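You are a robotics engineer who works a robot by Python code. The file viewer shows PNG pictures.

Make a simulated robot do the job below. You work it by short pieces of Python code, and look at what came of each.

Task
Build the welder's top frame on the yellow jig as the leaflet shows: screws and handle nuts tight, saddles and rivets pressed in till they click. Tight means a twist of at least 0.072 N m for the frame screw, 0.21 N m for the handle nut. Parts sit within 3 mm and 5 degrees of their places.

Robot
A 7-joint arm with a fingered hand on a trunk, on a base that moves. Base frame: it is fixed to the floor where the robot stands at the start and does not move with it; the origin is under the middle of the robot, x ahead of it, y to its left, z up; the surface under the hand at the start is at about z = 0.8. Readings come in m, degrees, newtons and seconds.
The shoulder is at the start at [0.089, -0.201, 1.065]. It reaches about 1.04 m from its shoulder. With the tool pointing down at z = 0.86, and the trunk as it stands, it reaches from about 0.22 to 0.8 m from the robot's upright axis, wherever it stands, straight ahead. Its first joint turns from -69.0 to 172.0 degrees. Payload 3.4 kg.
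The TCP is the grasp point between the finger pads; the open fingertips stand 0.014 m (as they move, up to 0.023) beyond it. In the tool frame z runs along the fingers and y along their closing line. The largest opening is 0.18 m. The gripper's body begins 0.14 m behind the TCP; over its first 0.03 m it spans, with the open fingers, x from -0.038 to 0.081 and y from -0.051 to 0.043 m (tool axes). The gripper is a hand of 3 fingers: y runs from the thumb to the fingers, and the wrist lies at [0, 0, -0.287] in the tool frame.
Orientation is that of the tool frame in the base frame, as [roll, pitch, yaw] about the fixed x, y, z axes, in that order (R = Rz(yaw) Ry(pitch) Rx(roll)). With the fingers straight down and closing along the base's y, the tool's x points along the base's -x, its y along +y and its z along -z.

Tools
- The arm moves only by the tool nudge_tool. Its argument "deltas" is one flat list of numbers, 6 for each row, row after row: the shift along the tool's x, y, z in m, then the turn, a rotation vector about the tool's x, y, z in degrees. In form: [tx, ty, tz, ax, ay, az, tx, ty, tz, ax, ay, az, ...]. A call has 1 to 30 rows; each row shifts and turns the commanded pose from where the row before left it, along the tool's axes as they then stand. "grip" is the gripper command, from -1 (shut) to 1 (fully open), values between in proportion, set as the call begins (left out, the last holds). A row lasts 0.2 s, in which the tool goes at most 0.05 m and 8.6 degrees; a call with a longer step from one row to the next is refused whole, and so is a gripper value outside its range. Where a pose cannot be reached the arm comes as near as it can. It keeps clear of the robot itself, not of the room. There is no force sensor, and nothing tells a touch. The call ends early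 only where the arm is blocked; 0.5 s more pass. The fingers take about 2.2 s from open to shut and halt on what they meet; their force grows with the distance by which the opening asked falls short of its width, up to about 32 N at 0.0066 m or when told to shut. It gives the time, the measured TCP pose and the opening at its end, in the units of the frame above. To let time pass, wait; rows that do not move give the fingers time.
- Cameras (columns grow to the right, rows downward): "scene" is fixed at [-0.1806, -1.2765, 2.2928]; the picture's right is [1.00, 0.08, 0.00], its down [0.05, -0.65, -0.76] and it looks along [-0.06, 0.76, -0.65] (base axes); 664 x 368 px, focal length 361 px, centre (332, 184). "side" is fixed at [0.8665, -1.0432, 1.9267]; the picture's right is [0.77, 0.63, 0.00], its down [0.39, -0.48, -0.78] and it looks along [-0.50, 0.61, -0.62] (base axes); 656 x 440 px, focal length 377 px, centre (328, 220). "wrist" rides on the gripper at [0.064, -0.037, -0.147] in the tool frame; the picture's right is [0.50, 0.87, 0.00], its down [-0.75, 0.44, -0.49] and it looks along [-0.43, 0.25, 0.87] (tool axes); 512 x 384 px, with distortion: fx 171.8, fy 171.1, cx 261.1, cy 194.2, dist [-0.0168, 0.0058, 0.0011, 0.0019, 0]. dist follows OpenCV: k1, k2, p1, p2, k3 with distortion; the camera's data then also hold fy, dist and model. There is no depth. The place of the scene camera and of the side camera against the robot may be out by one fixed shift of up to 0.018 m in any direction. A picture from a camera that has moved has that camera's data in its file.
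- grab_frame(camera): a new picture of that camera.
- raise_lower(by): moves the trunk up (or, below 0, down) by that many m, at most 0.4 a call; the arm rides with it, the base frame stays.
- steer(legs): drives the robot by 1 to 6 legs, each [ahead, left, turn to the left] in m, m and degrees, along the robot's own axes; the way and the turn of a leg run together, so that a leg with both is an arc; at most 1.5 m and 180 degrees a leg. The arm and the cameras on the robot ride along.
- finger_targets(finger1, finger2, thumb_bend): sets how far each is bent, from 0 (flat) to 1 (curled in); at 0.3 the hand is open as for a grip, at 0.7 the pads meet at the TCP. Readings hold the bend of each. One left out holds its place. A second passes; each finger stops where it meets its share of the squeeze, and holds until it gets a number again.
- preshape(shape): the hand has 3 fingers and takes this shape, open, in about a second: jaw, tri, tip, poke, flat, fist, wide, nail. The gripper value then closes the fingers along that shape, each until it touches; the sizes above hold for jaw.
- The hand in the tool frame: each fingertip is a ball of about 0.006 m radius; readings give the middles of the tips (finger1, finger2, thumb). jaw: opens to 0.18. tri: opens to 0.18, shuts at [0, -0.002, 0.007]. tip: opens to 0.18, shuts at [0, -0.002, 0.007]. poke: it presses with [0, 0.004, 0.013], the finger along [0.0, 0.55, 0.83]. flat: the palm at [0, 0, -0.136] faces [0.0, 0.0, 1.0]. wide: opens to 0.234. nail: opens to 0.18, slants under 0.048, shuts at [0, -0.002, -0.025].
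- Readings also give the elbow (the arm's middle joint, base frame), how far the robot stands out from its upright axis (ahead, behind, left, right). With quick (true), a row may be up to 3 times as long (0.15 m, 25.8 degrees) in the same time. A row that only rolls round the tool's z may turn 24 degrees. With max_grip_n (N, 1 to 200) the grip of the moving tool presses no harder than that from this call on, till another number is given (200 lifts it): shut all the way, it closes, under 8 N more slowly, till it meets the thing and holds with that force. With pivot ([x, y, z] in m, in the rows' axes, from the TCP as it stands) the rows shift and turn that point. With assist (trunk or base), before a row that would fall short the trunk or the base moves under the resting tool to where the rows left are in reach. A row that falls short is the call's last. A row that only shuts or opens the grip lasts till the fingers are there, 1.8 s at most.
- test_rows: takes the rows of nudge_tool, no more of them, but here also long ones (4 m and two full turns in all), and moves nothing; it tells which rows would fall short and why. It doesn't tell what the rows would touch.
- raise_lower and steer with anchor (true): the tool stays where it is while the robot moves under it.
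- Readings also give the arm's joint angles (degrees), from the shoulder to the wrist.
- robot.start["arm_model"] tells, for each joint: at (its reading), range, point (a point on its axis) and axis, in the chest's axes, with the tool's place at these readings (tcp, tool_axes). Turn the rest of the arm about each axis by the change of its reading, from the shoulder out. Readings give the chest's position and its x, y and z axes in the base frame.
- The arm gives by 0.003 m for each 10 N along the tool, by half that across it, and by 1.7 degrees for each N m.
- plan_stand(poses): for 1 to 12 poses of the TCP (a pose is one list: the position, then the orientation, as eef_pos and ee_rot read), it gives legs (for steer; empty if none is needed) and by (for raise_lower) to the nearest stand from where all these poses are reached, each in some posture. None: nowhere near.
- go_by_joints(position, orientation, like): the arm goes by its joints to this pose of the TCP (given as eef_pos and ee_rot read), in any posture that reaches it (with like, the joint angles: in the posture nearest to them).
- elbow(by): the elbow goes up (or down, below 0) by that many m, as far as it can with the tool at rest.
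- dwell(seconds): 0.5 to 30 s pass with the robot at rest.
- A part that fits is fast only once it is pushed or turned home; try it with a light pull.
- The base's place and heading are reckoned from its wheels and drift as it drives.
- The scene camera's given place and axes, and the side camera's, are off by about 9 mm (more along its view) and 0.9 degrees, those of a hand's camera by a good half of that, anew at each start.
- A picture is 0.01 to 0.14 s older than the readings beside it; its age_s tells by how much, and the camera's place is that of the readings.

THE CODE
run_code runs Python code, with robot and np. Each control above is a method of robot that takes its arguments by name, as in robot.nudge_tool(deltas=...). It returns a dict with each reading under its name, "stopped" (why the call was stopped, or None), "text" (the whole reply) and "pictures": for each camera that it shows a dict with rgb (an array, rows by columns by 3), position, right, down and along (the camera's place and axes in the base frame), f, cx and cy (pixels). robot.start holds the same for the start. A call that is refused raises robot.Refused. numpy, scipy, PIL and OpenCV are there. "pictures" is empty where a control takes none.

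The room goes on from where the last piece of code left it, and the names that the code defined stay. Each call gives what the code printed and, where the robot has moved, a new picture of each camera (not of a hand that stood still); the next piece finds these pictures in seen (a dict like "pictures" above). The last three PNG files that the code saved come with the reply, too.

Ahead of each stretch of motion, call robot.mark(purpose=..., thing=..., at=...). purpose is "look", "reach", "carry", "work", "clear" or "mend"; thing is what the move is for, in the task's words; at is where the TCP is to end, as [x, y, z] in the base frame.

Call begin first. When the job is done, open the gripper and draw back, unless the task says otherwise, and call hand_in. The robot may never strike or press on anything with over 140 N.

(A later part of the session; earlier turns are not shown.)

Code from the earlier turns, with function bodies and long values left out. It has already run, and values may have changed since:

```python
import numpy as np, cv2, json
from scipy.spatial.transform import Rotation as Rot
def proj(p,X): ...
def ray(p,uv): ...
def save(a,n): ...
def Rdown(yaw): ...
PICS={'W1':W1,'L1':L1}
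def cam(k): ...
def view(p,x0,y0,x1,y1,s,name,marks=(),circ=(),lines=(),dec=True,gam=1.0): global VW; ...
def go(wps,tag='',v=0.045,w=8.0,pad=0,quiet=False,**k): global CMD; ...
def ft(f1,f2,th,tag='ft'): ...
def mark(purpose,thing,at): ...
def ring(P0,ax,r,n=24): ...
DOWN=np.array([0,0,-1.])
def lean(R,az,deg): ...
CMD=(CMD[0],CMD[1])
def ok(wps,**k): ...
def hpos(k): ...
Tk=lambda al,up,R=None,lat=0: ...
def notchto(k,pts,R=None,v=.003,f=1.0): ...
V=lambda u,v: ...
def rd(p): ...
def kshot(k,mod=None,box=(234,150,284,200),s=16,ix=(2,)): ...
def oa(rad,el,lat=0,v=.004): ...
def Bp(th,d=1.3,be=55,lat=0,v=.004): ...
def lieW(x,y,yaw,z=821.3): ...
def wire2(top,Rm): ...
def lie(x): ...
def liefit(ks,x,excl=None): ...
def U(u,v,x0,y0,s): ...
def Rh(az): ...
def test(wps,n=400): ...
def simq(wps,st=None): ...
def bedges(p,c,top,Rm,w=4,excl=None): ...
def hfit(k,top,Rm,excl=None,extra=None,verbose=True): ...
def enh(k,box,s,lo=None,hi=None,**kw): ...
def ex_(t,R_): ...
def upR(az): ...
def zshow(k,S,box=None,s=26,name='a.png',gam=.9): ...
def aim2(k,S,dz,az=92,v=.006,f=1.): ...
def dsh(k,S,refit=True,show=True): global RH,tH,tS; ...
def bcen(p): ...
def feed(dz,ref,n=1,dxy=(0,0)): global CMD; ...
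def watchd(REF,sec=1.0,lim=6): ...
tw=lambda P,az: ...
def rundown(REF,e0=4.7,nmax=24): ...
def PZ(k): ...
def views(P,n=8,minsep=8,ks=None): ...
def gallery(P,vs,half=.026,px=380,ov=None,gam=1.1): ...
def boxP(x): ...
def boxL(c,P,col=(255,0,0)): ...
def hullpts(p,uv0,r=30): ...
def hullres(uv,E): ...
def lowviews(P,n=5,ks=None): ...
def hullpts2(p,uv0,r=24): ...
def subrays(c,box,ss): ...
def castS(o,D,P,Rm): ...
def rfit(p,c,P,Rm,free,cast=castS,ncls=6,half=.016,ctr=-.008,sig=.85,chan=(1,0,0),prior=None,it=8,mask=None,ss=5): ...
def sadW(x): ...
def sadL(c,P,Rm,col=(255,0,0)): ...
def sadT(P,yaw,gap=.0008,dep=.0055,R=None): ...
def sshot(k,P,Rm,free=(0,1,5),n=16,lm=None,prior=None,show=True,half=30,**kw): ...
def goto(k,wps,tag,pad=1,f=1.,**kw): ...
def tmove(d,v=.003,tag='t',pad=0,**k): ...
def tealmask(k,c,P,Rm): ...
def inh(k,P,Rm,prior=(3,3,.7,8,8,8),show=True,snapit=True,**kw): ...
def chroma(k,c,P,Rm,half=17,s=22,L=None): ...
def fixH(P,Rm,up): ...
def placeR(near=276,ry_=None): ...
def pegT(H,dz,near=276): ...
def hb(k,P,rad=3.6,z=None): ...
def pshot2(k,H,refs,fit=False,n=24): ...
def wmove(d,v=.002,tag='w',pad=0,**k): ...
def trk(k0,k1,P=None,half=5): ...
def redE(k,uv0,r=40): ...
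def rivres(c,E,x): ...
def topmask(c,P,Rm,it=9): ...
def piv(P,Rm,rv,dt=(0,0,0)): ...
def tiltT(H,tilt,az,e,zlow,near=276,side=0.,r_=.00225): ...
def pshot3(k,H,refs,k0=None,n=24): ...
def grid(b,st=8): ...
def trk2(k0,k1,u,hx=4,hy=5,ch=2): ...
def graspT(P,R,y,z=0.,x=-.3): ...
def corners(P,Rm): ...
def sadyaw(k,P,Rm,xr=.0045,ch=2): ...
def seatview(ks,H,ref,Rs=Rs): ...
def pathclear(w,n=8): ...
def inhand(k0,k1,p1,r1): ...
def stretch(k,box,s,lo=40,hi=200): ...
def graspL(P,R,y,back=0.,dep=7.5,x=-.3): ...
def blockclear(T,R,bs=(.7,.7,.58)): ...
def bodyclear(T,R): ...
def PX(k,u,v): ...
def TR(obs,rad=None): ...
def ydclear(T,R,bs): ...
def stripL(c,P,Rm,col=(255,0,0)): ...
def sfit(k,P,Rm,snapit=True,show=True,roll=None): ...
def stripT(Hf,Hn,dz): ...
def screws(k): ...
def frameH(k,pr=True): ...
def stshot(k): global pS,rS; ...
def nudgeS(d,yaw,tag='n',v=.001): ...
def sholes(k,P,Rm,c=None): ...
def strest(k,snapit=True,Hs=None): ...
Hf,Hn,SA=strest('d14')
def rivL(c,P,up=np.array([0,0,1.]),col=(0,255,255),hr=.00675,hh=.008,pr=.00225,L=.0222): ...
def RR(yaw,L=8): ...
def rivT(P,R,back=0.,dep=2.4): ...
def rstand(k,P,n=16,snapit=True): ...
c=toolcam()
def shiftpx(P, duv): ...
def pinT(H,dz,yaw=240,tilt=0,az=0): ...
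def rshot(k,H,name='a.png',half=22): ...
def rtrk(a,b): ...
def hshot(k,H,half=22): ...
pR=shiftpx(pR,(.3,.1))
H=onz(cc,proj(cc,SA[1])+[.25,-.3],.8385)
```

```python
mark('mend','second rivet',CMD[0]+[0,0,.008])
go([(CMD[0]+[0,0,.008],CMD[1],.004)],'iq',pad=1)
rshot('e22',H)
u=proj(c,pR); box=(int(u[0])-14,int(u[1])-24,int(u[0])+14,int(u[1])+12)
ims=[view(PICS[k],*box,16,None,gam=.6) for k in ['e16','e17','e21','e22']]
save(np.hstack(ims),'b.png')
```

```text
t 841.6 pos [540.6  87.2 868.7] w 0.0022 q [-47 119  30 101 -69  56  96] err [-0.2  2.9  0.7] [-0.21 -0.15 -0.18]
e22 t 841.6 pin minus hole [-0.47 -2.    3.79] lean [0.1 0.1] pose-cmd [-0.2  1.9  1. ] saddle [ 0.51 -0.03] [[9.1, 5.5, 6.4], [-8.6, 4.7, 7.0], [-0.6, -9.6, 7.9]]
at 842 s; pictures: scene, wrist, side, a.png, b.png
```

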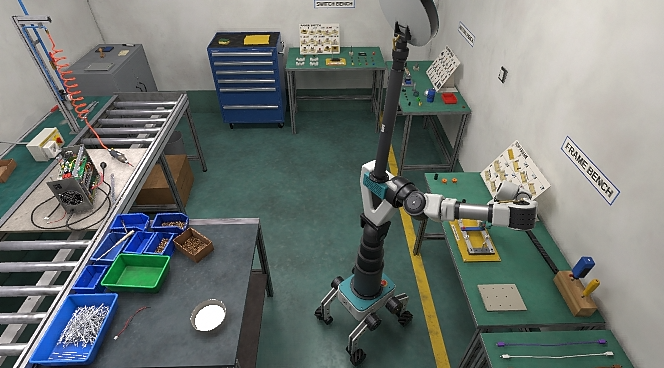

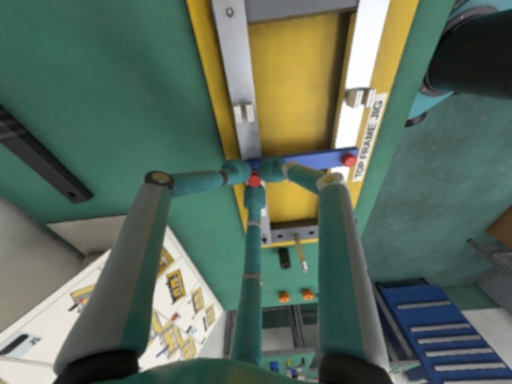

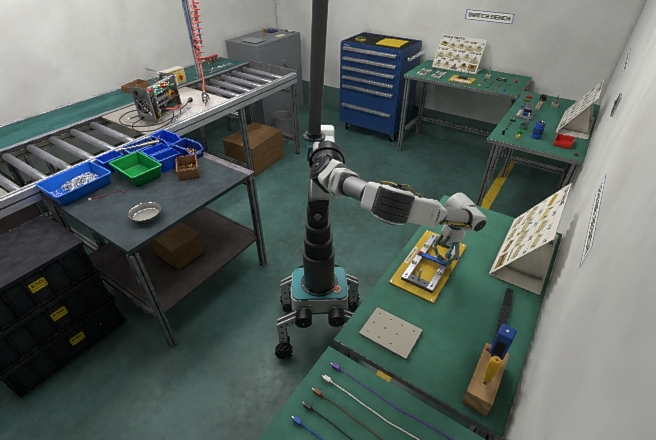

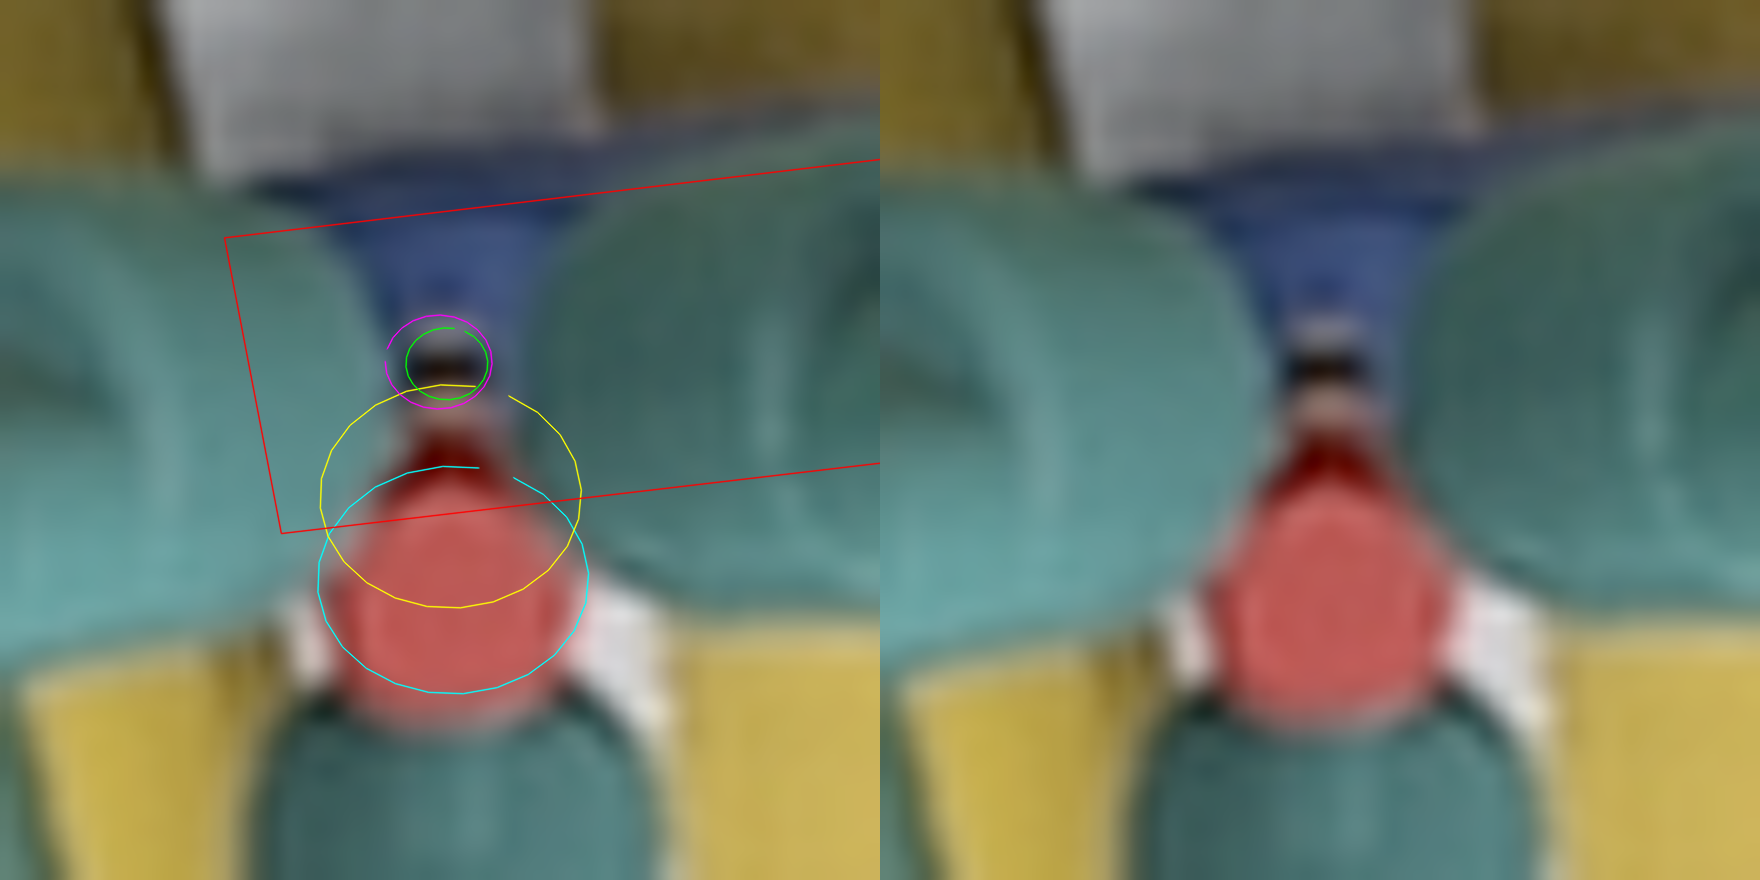

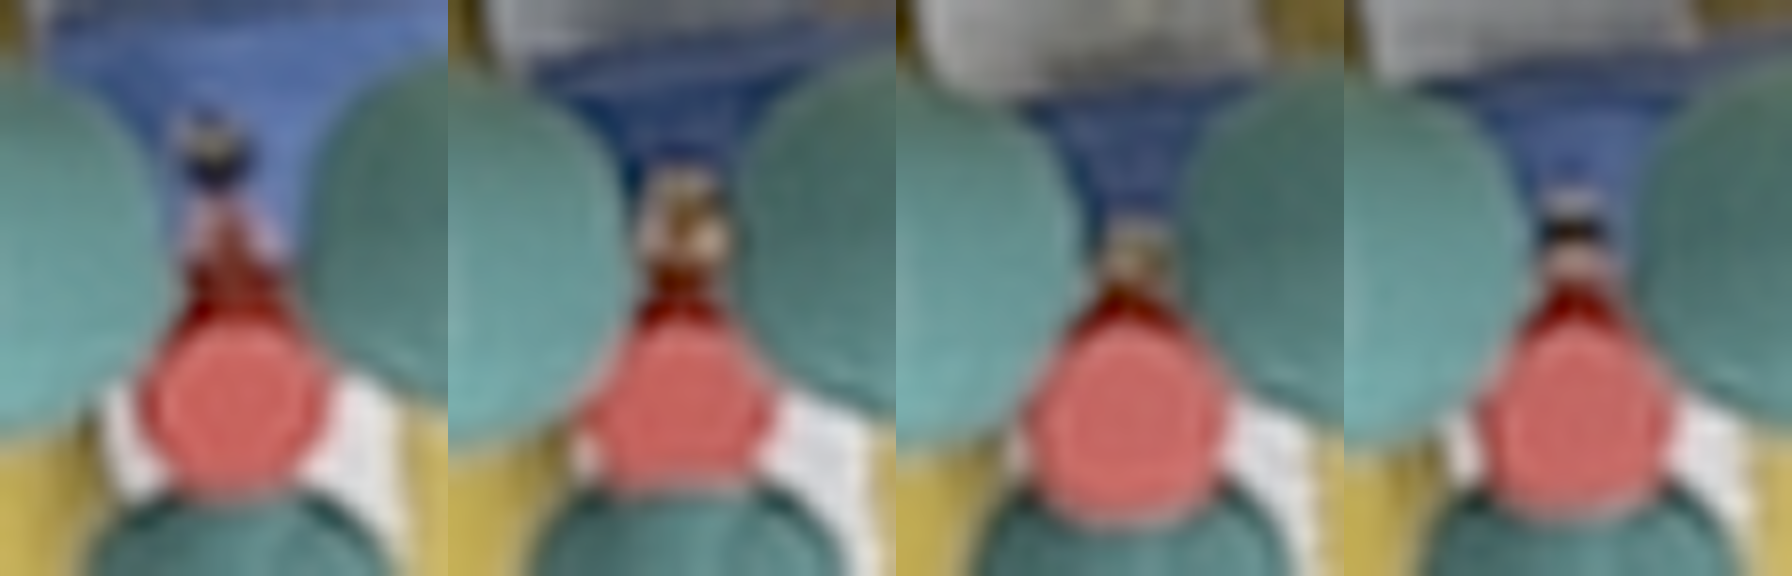

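```python
def Yimg(k): a=PICS[k]['f32']; return a[...,0]*.299+a[...,1]*.587+a[...,2]*.114
u=proj(c,pR); x0,y0=int(u[0])-8,int(u[1])-20
out=[]
for k in ['e14','e4','e5','e16','e17','e19','e21','e22']:
    a=Yimg(k)[y0:y0+18,x0:x0+16]; a=np.clip((a-10)/110,0,1)*255
    a=cv2.resize(a.astype(np.float32),None,fx=28,fy=28,interpolation=cv2.INTER_LANCZOS4); a=np.clip(np.dstack([a]*3),0,255).astype(np.uint8)
    Hh=SA[0] if k in('e4','e5') else H
    if k!='e14':
        p=((proj(cam(k),ring(Hh,DOWN,.00275))-[x0,y0]+.5)*28).astype(np.int32); cv2.polylines(a,[p],True,(255,0,255),1)
    cv2.putText(a,k,(5,20),0,.7,(255,255,0),2); out.append(a)
save(np.vstack([np.hstack(out[:4]),np.hstack(out[4:])]),'a.png'); print(x0,y0)
```

```text
246 159
at 842 s; pictures: a.png
```

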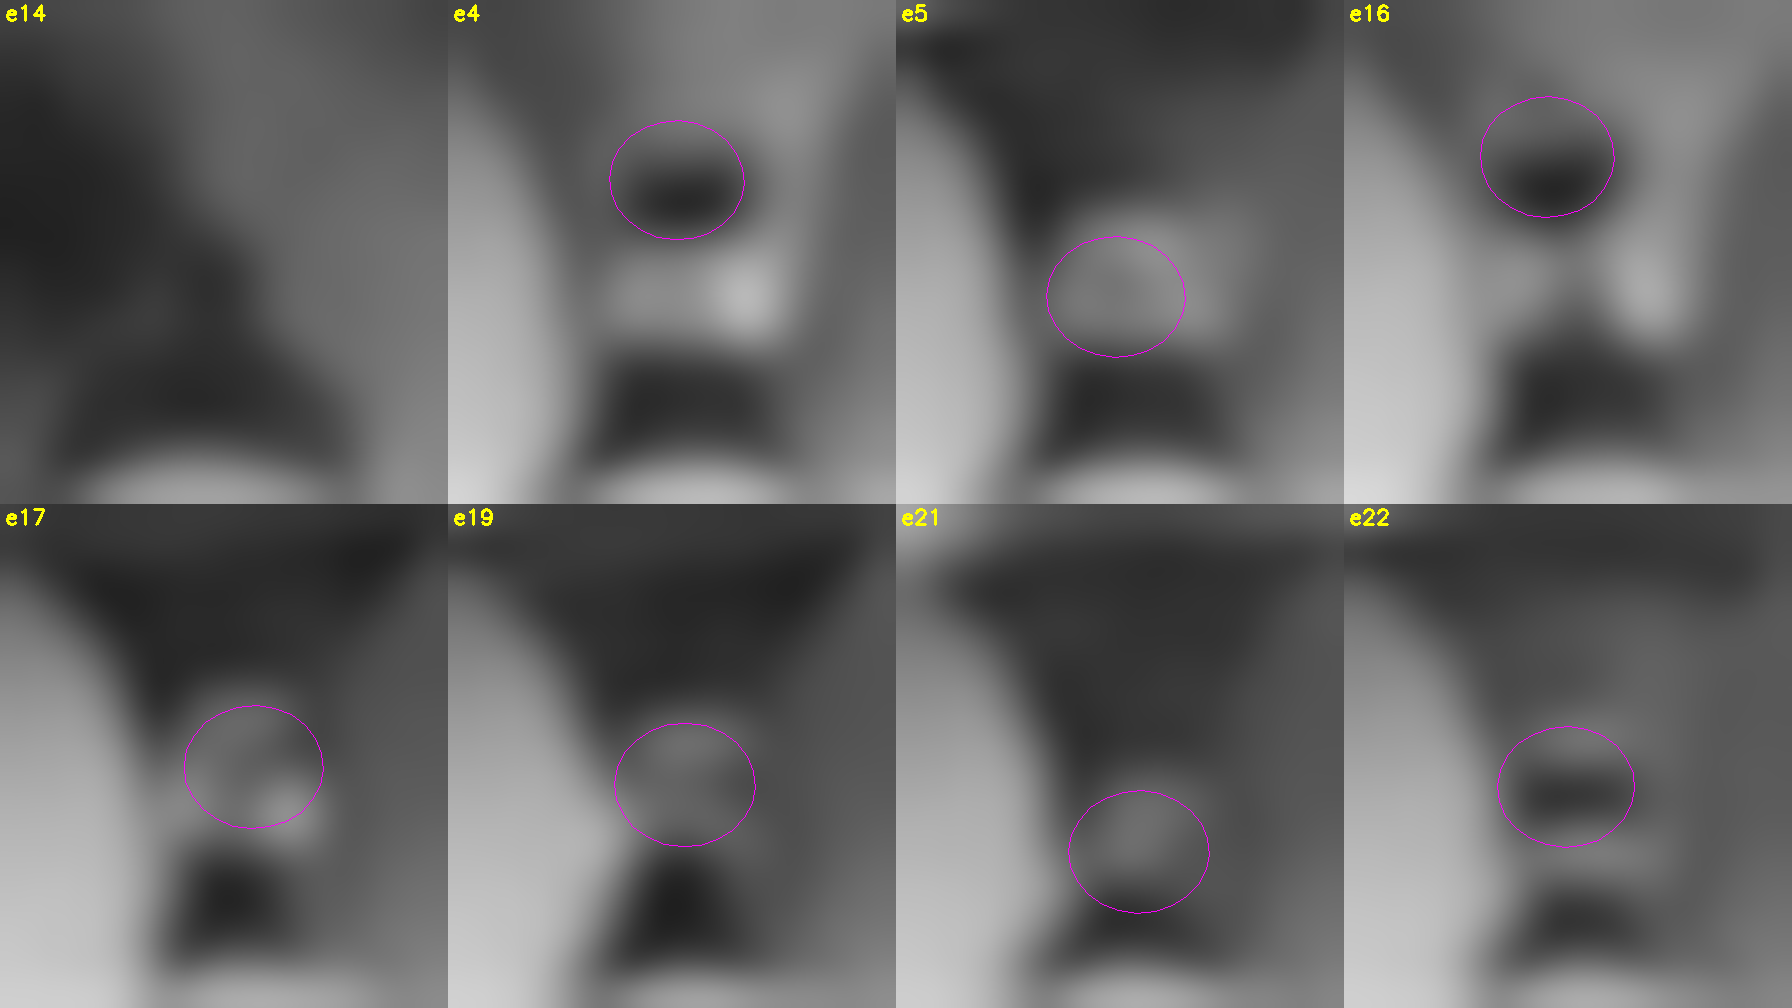

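```python
T,R=PZ('e22'); tipw=H+np.array([-.0003,.00165,.0049]); tR=R.T@(tipw-T)
d=ray(c,proj(c,pR)+[0,1.4]); # head: on its ray, 22.2 mm from the tip
ts=np.linspace(.14,.19,2000); Pp=c['position']+ts[:,None]*d; i=np.argmin(np.abs(np.linalg.norm(Pp-tR,axis=1)-.0222)+(Pp[:,2]>tR[2])); pR=Pp[i]; uR=(pR-tR)/np.linalg.norm(pR-tR)
print(tR*1e3,pR*1e3,np.degrees((R@uR)[:2]))
go([(CMD[0]+[.0002,-.0016,-.002],CMD[1],.002),(CMD[0]+[.0002,-.0016,-.0045],CMD[1],.002)],'iq',pad=1)
rshot('e23',H)
def ysheet(ks,name='b.png'):
    x0,y0=246,159; out=[]
    for k in ks:
        a=Yimg(k)[y0:y0+18,x0:x0+16]; a=np.clip((a-10)/110,0,1)*255
        a=cv2.resize(a.astype(np.float32),None,fx=28,fy=28,interpolation=cv2.INTER_LANCZOS4); a=np.clip(np.dstack([a]*3),0,255).astype(np.uint8)
        p=((proj(cam(k),ring(H,DOWN,.00275))-[x0,y0]+.5)*28).astype(np.int32); cv2.polylines(a,[p],True,(255,0,255),1)
        cv2.putText(a,k,(5,20),0,.7,(255,255,0),2); out.append(a)
    save(np.hstack(out),name)
ysheet(['e21','e22','e23'])
```

```text
[-1.19479364  0.33462539 26.09949406] [-1.17129161  1.76526459  3.93988897] [-0.2587524 -6.6316843]
t 842.8 pos [541.4  85.7 864.7] w 0.0022 q [-48 119  30 101 -69  56  96] err [0.4 3.  1.2] [-0.21 -0.15 -0.18]
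e23 t 842.8 pin minus hole [0.35 0.74 0.73] lean [-0.2 -6.6] pose-cmd [0.3 2.6 1.3] saddle [ 0.57 -0.23] [[9.1, 5.5, 6.4], [-8.6, 4.7, 7.0], [-0.6, -9.6, 7.9]]
at 843 s; pictures: scene, wrist, side, a.png, b.png
```

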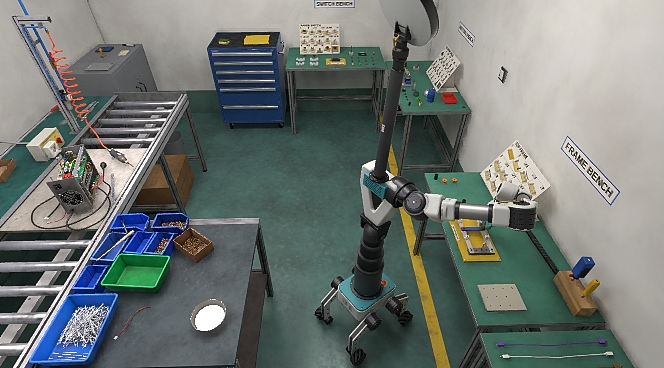

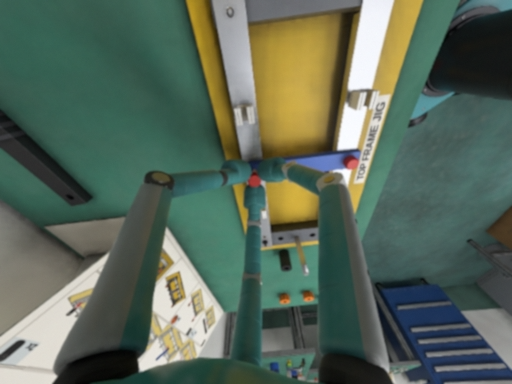

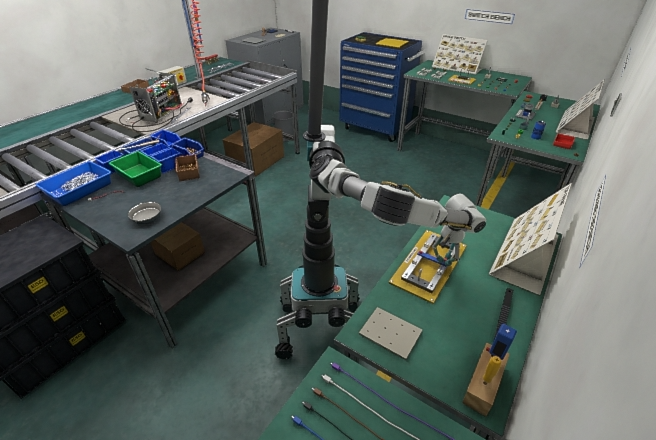

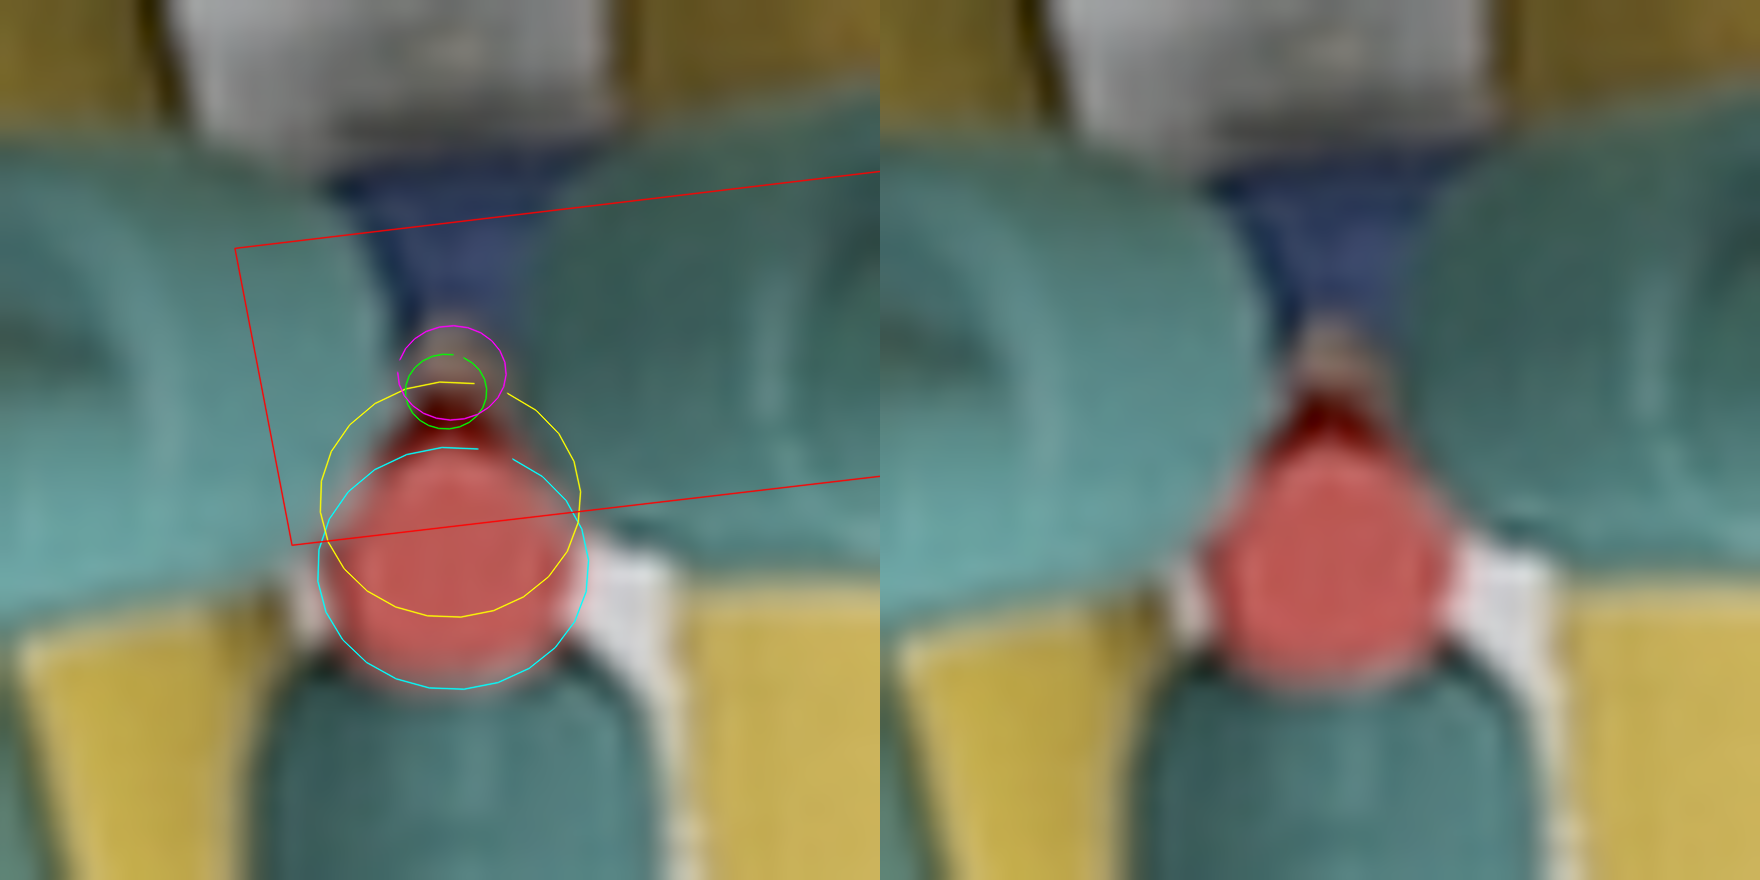

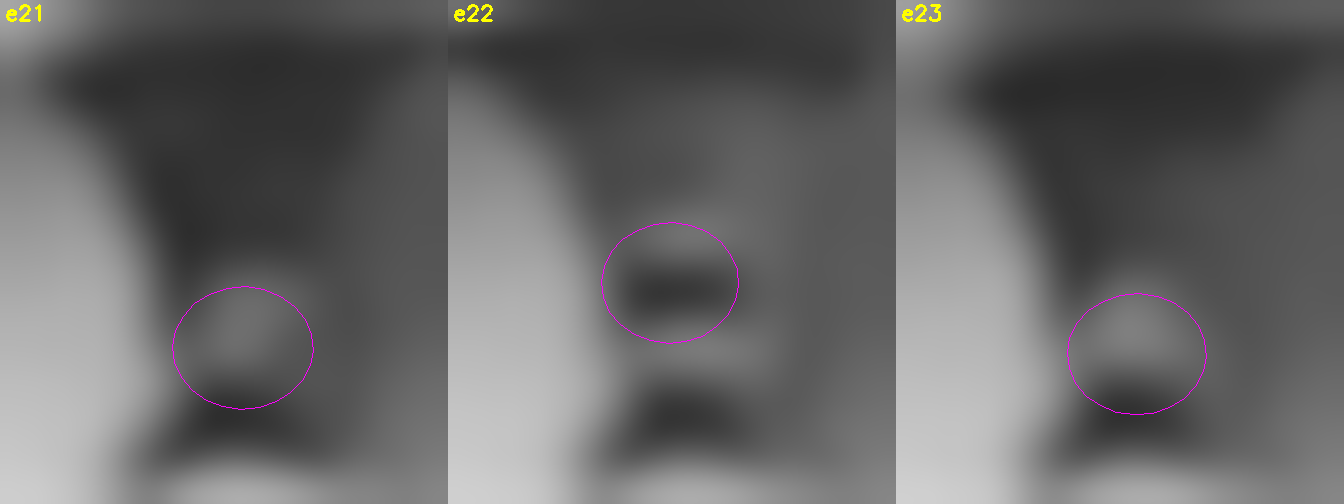

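```python
mark('work','second rivet',CMD[0]+[0,0,-.004])
go([(CMD[0]+[-.0002,-.0006,0],CMD[1],.001),(CMD[0]+[-.0002,-.0004,-.004],CMD[1],.0015)],'iq',pad=1)
rshot('e24',H); ysheet(['e22','e23','e24'])
```

```text
t 844.1 pos [541.7  85.5 860.6] w 0.0049 q [-48 119  29 101 -69  56  96] err [0.9 3.2 1.1] [-0.21 -0.15 -0.18]
e24 t 844.1 pin minus hole [ 0.15  0.21 -2.78] lean [-0.2 -6.7] pose-cmd [0.3 2.5 1.8] saddle [ 0.87 -0.48] [[10.4, 6.7, 7.3], [-10.4, 5.3, 6.9], [-0.3, -11.4, 6.6]]
at 844 s; pictures: scene, wrist, side, a.png, b.png
```

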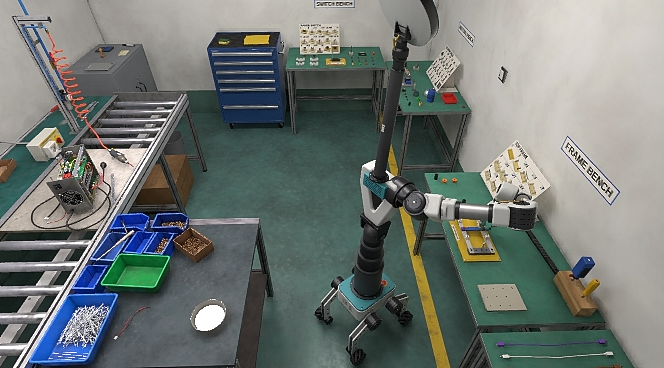

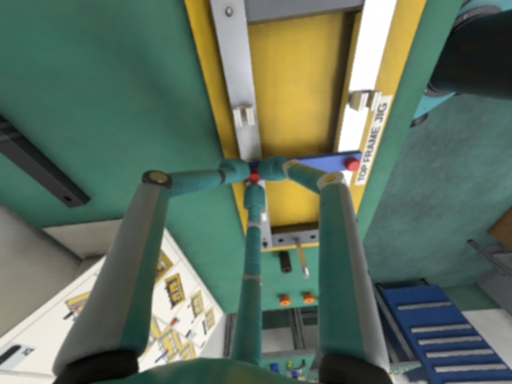

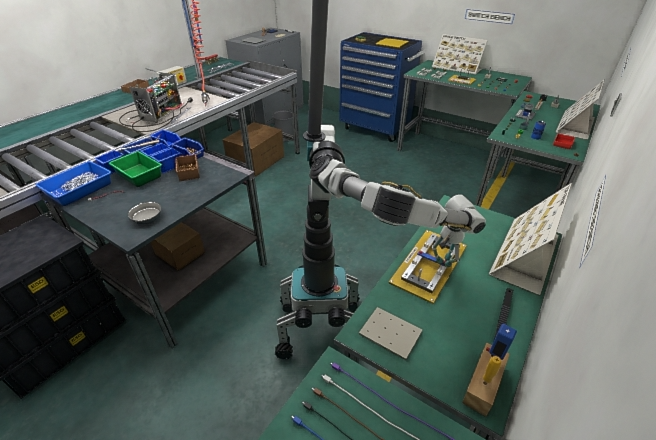

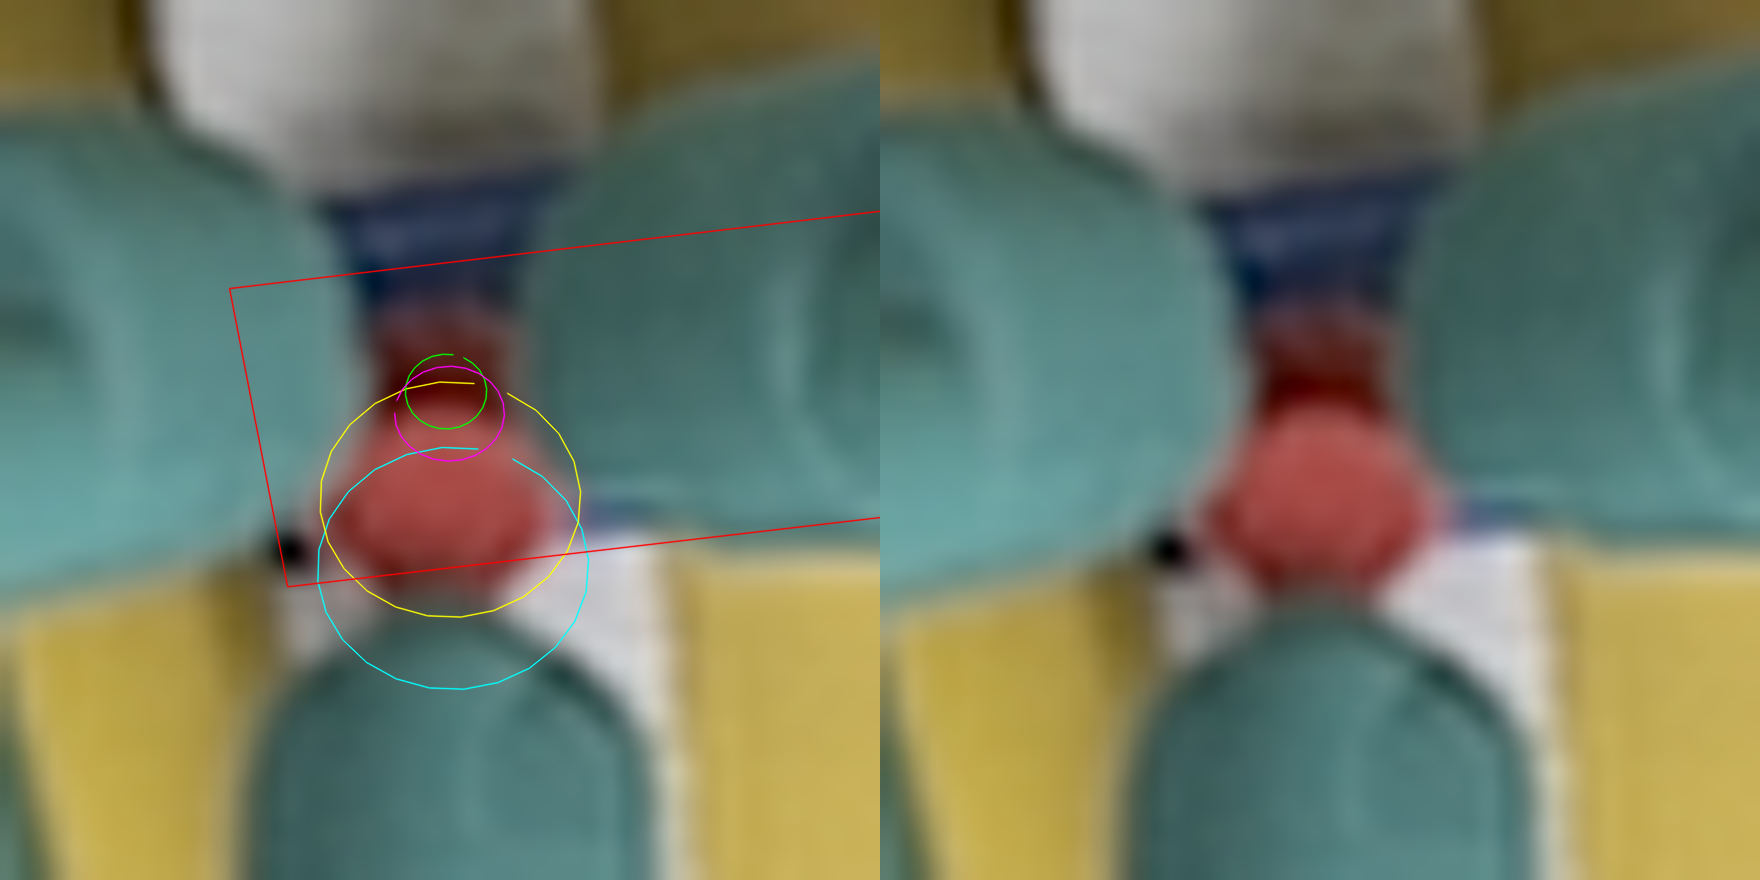

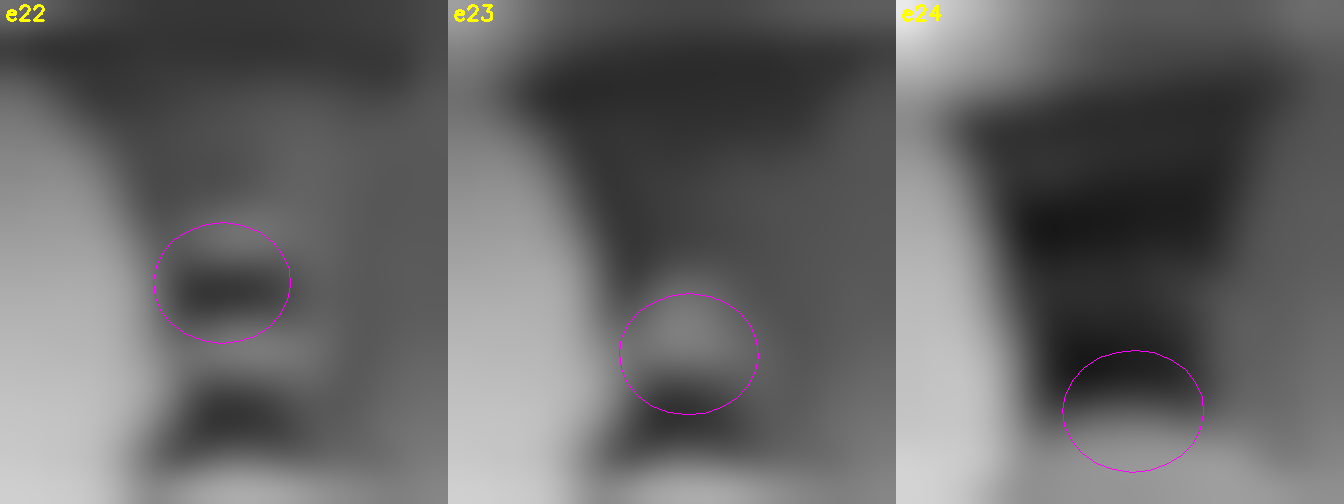

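```python
cc=cam('e24'); top=H*[1,1,0]+[0,0,.8473]; u=proj(cc,top); box=(int(u[0])-16,int(u[1])-18,int(u[0])+16,int(u[1])+14)
c6=cam('e6'); top6=SA[0]*[1,1,0]+[0,0,.8473]; u6=proj(c6,top6); box6=(int(u6[0])-16,int(u6[1])-18,int(u6[0])+16,int(u6[1])+14)
save(np.hstack([view(PICS['e24'],*box,26,None,gam=.7,lines=rivL(cc,top)[:2]),view(PICS['e6'],*box6,26,None,gam=.7,lines=rivL(c6,top6)[:2])]),'a.png')
for k in ['e7','e8','e9','e10','e11','e12']:
    T,R=PZ(k); print(k,np.round((T-SA[0]*[1,1,0])*1e3,1),np.round(Rot.from_matrix(R).as_euler('xyz',degrees=True),1))
```

```text
e7 [-8.000e-01  4.000e-01  8.618e+02] [-1.797e+02 -1.000e-01 -1.200e+02]
e8 [-2.000e-01  3.000e-01  8.619e+02] [-179.4    0.  -120. ]
e9 [ 2.000e-01 -4.000e-01  8.552e+02] [-1.797e+02 -1.000e-01 -1.200e+02]
e10 [-3.000e-01 -7.000e-01  8.535e+02] [-179.7   -0.  -120. ]
e11 [-0.000e+00 -4.000e-01  8.541e+02] [-1.797e+02 -1.000e-01 -1.200e+02]
e12 [3.000e-01 5.000e-01 8.589e+02] [-179.6   -0.  -120. ]
at 844 s; pictures: a.png
```

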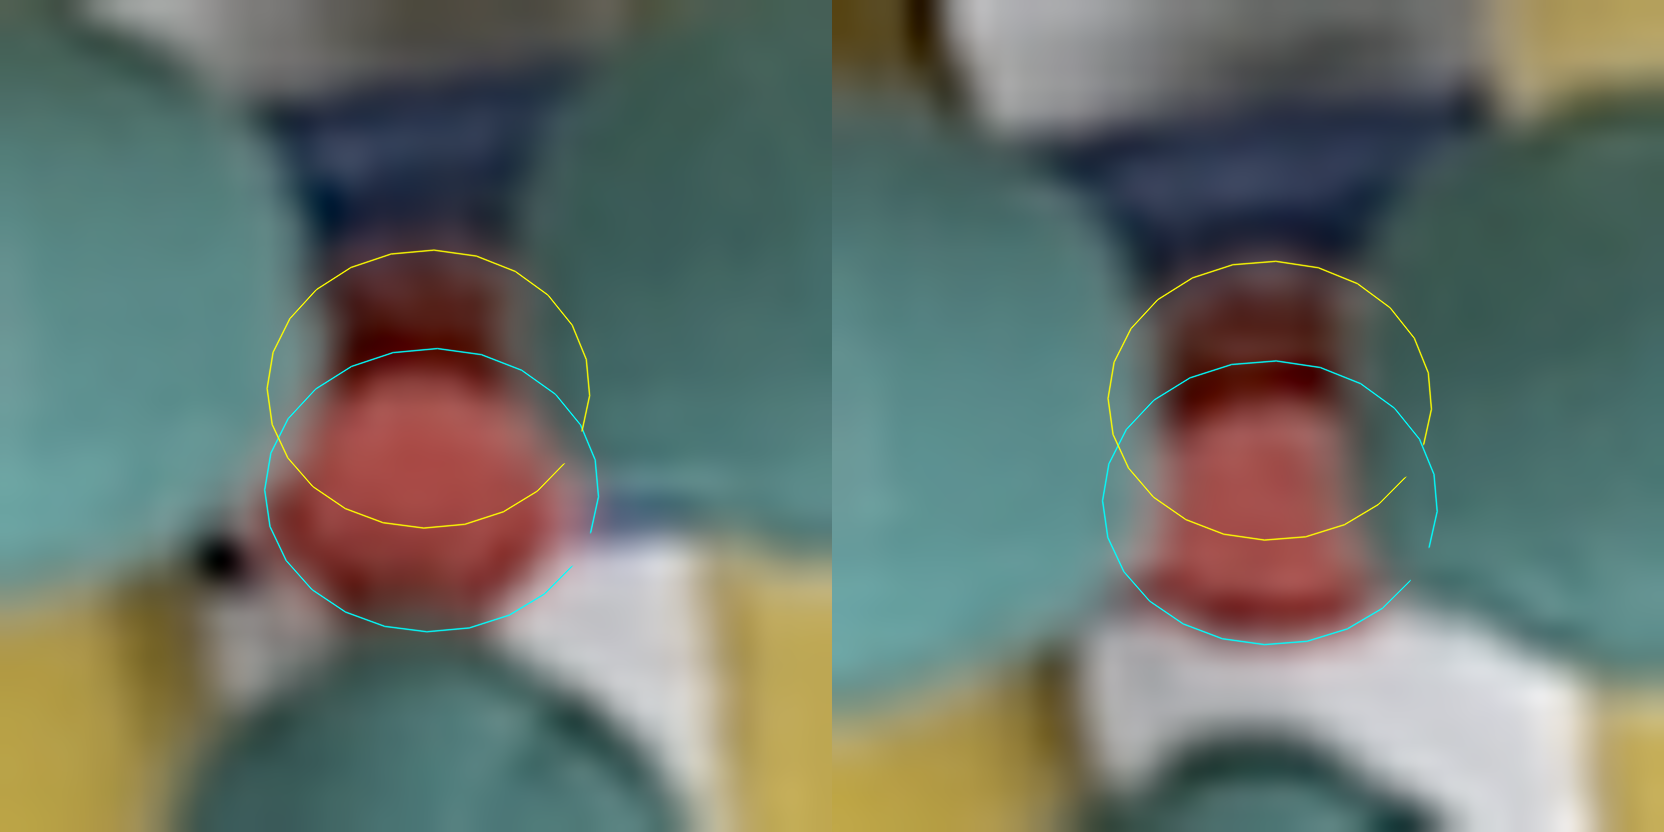

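```python
Hh=H+[.0004,-.0002,0]; Rv=Rdown(240); P=Hh*[1,1,0]
mark('work','second rivet',P+[0,0,.8619])
goto('e24',[(P+[0.0005,-.001,.865],lean(Rv,270,4),.004),(P+[0,0,.8665],Rv,.004)],'pq',pad=0)
ft(.705,.705,.705)
hshot('e25',Hh)
```

```text
t 845.3 pos [539.8  90.4 866.7] w 0.0044 q [-49 127  30 100 -71  60 102] err [-0.2  3.4  2. ] [-0.05 -0.26 -0.29]
t 846.2 None w 0.0001 bend [0.7, 0.7, 0.7] tips [[6.0, 4.2, 7.8], [-6.5, 4.3, 7.0], [-0.6, -6.3, 7.7]] err [0.  3.5 1.9]
e25 t 846.2 TCP-hole [-2.3000e-01  6.0000e-02  8.6637e+02] pose-cmd [0.  2.5 1.7] saddle [0.6  0.11] [[6.0, 4.2, 7.8], [-6.5, 4.3, 7.0], [-0.6, -6.3, 7.7]]
at 846 s; pictures: scene, wrist, side, a.png
```

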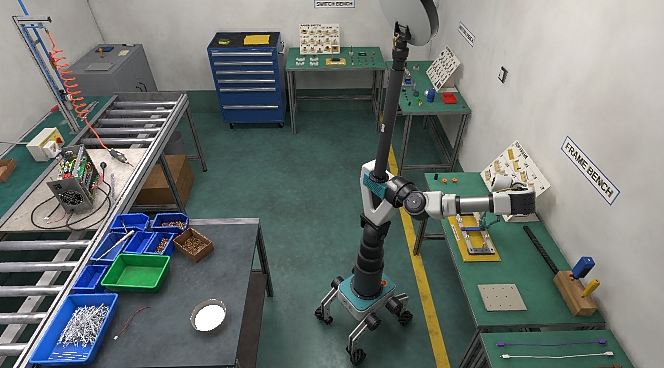

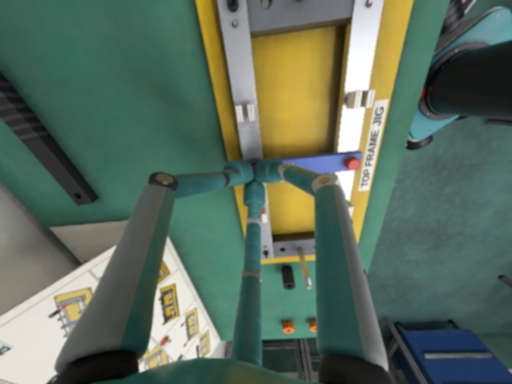

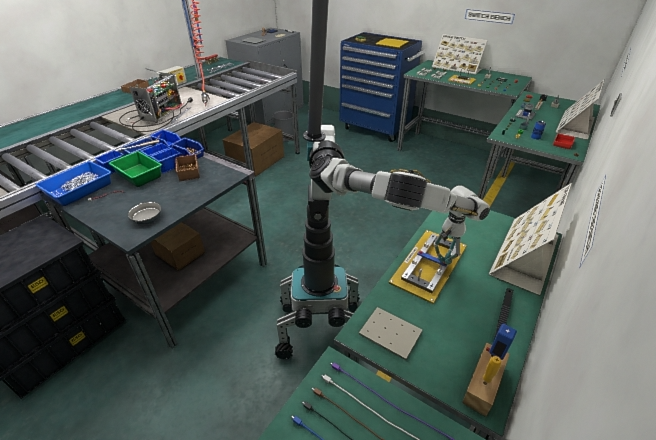

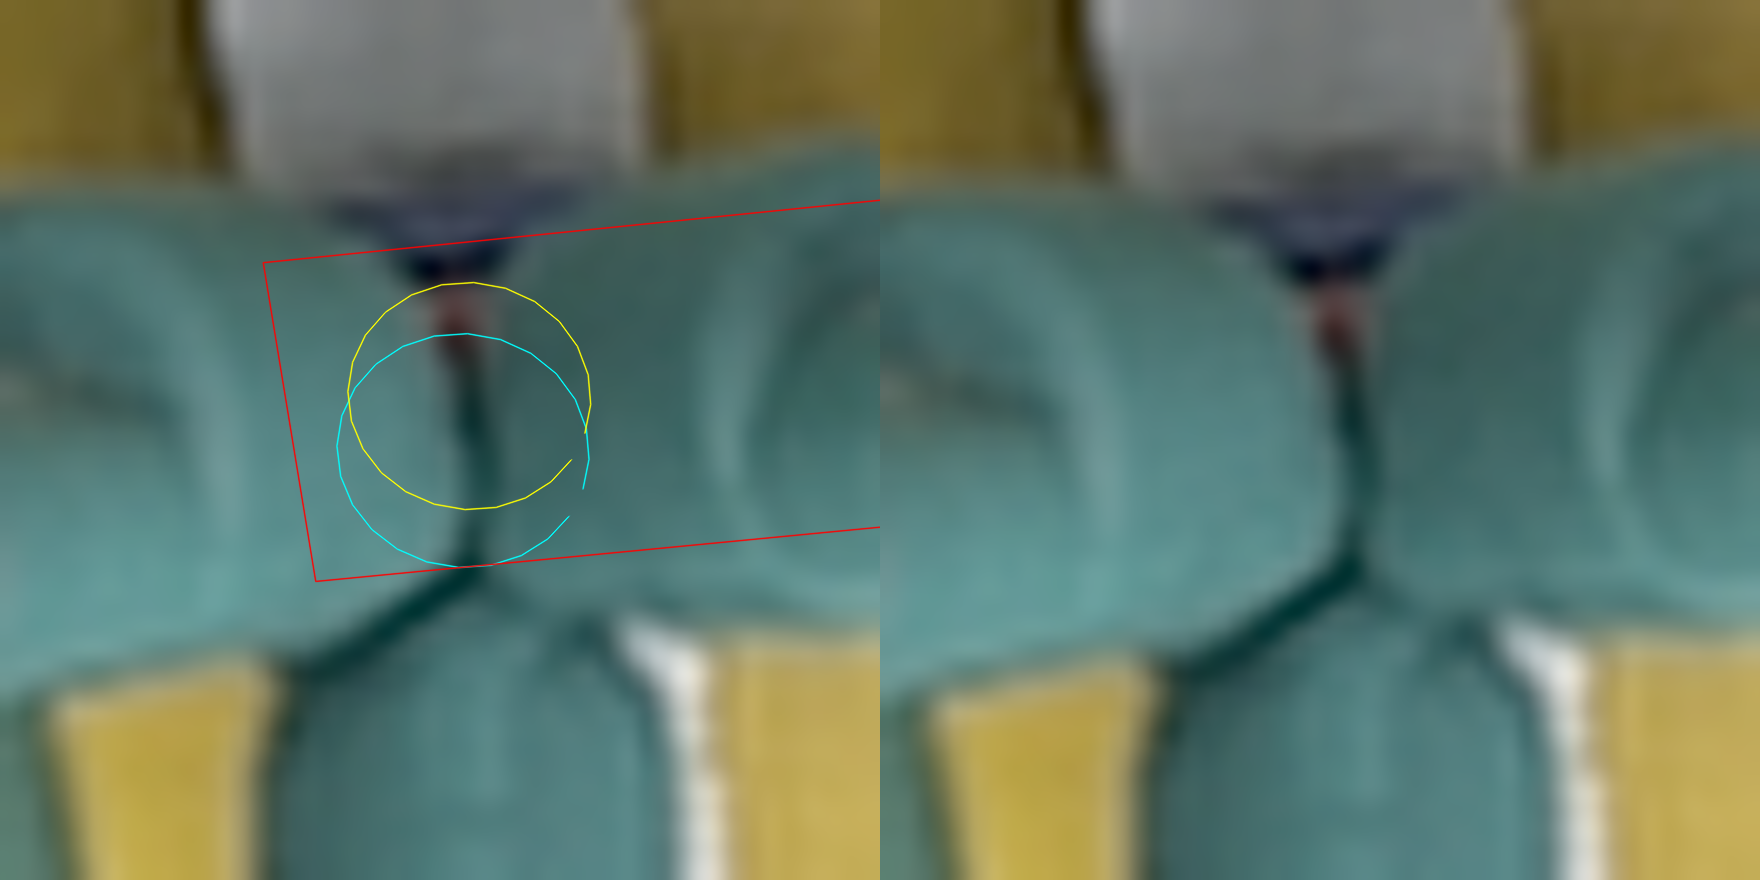

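```python
z0=CMD[0].copy()
go([(z0+[0,0,-.005],CMD[1],.003),(z0+[0,0,-.0125],CMD[1],.0025)],'pq',pad=2)
hshot('e26',Hh)
```

```text
t 847.7 pos [539.7  90.7 861.4] w 0.0001 q [-50 128  30  99 -71  59 102] err [-0.3  3.7  9.2] [-0.15 -0.43 -0.19]
e26 t 847.7 TCP-hole [-2.1000e-01  1.1700e+00  8.6129e+02] pose-cmd [0.1 3.7 9.1] saddle [0.67 0.43] [[6.9, 3.2, 7.5], [-5.2, 2.5, 7.3], [-0.6, -6.3, 7.7]]
at 848 s; pictures: scene, wrist, side, a.png
```

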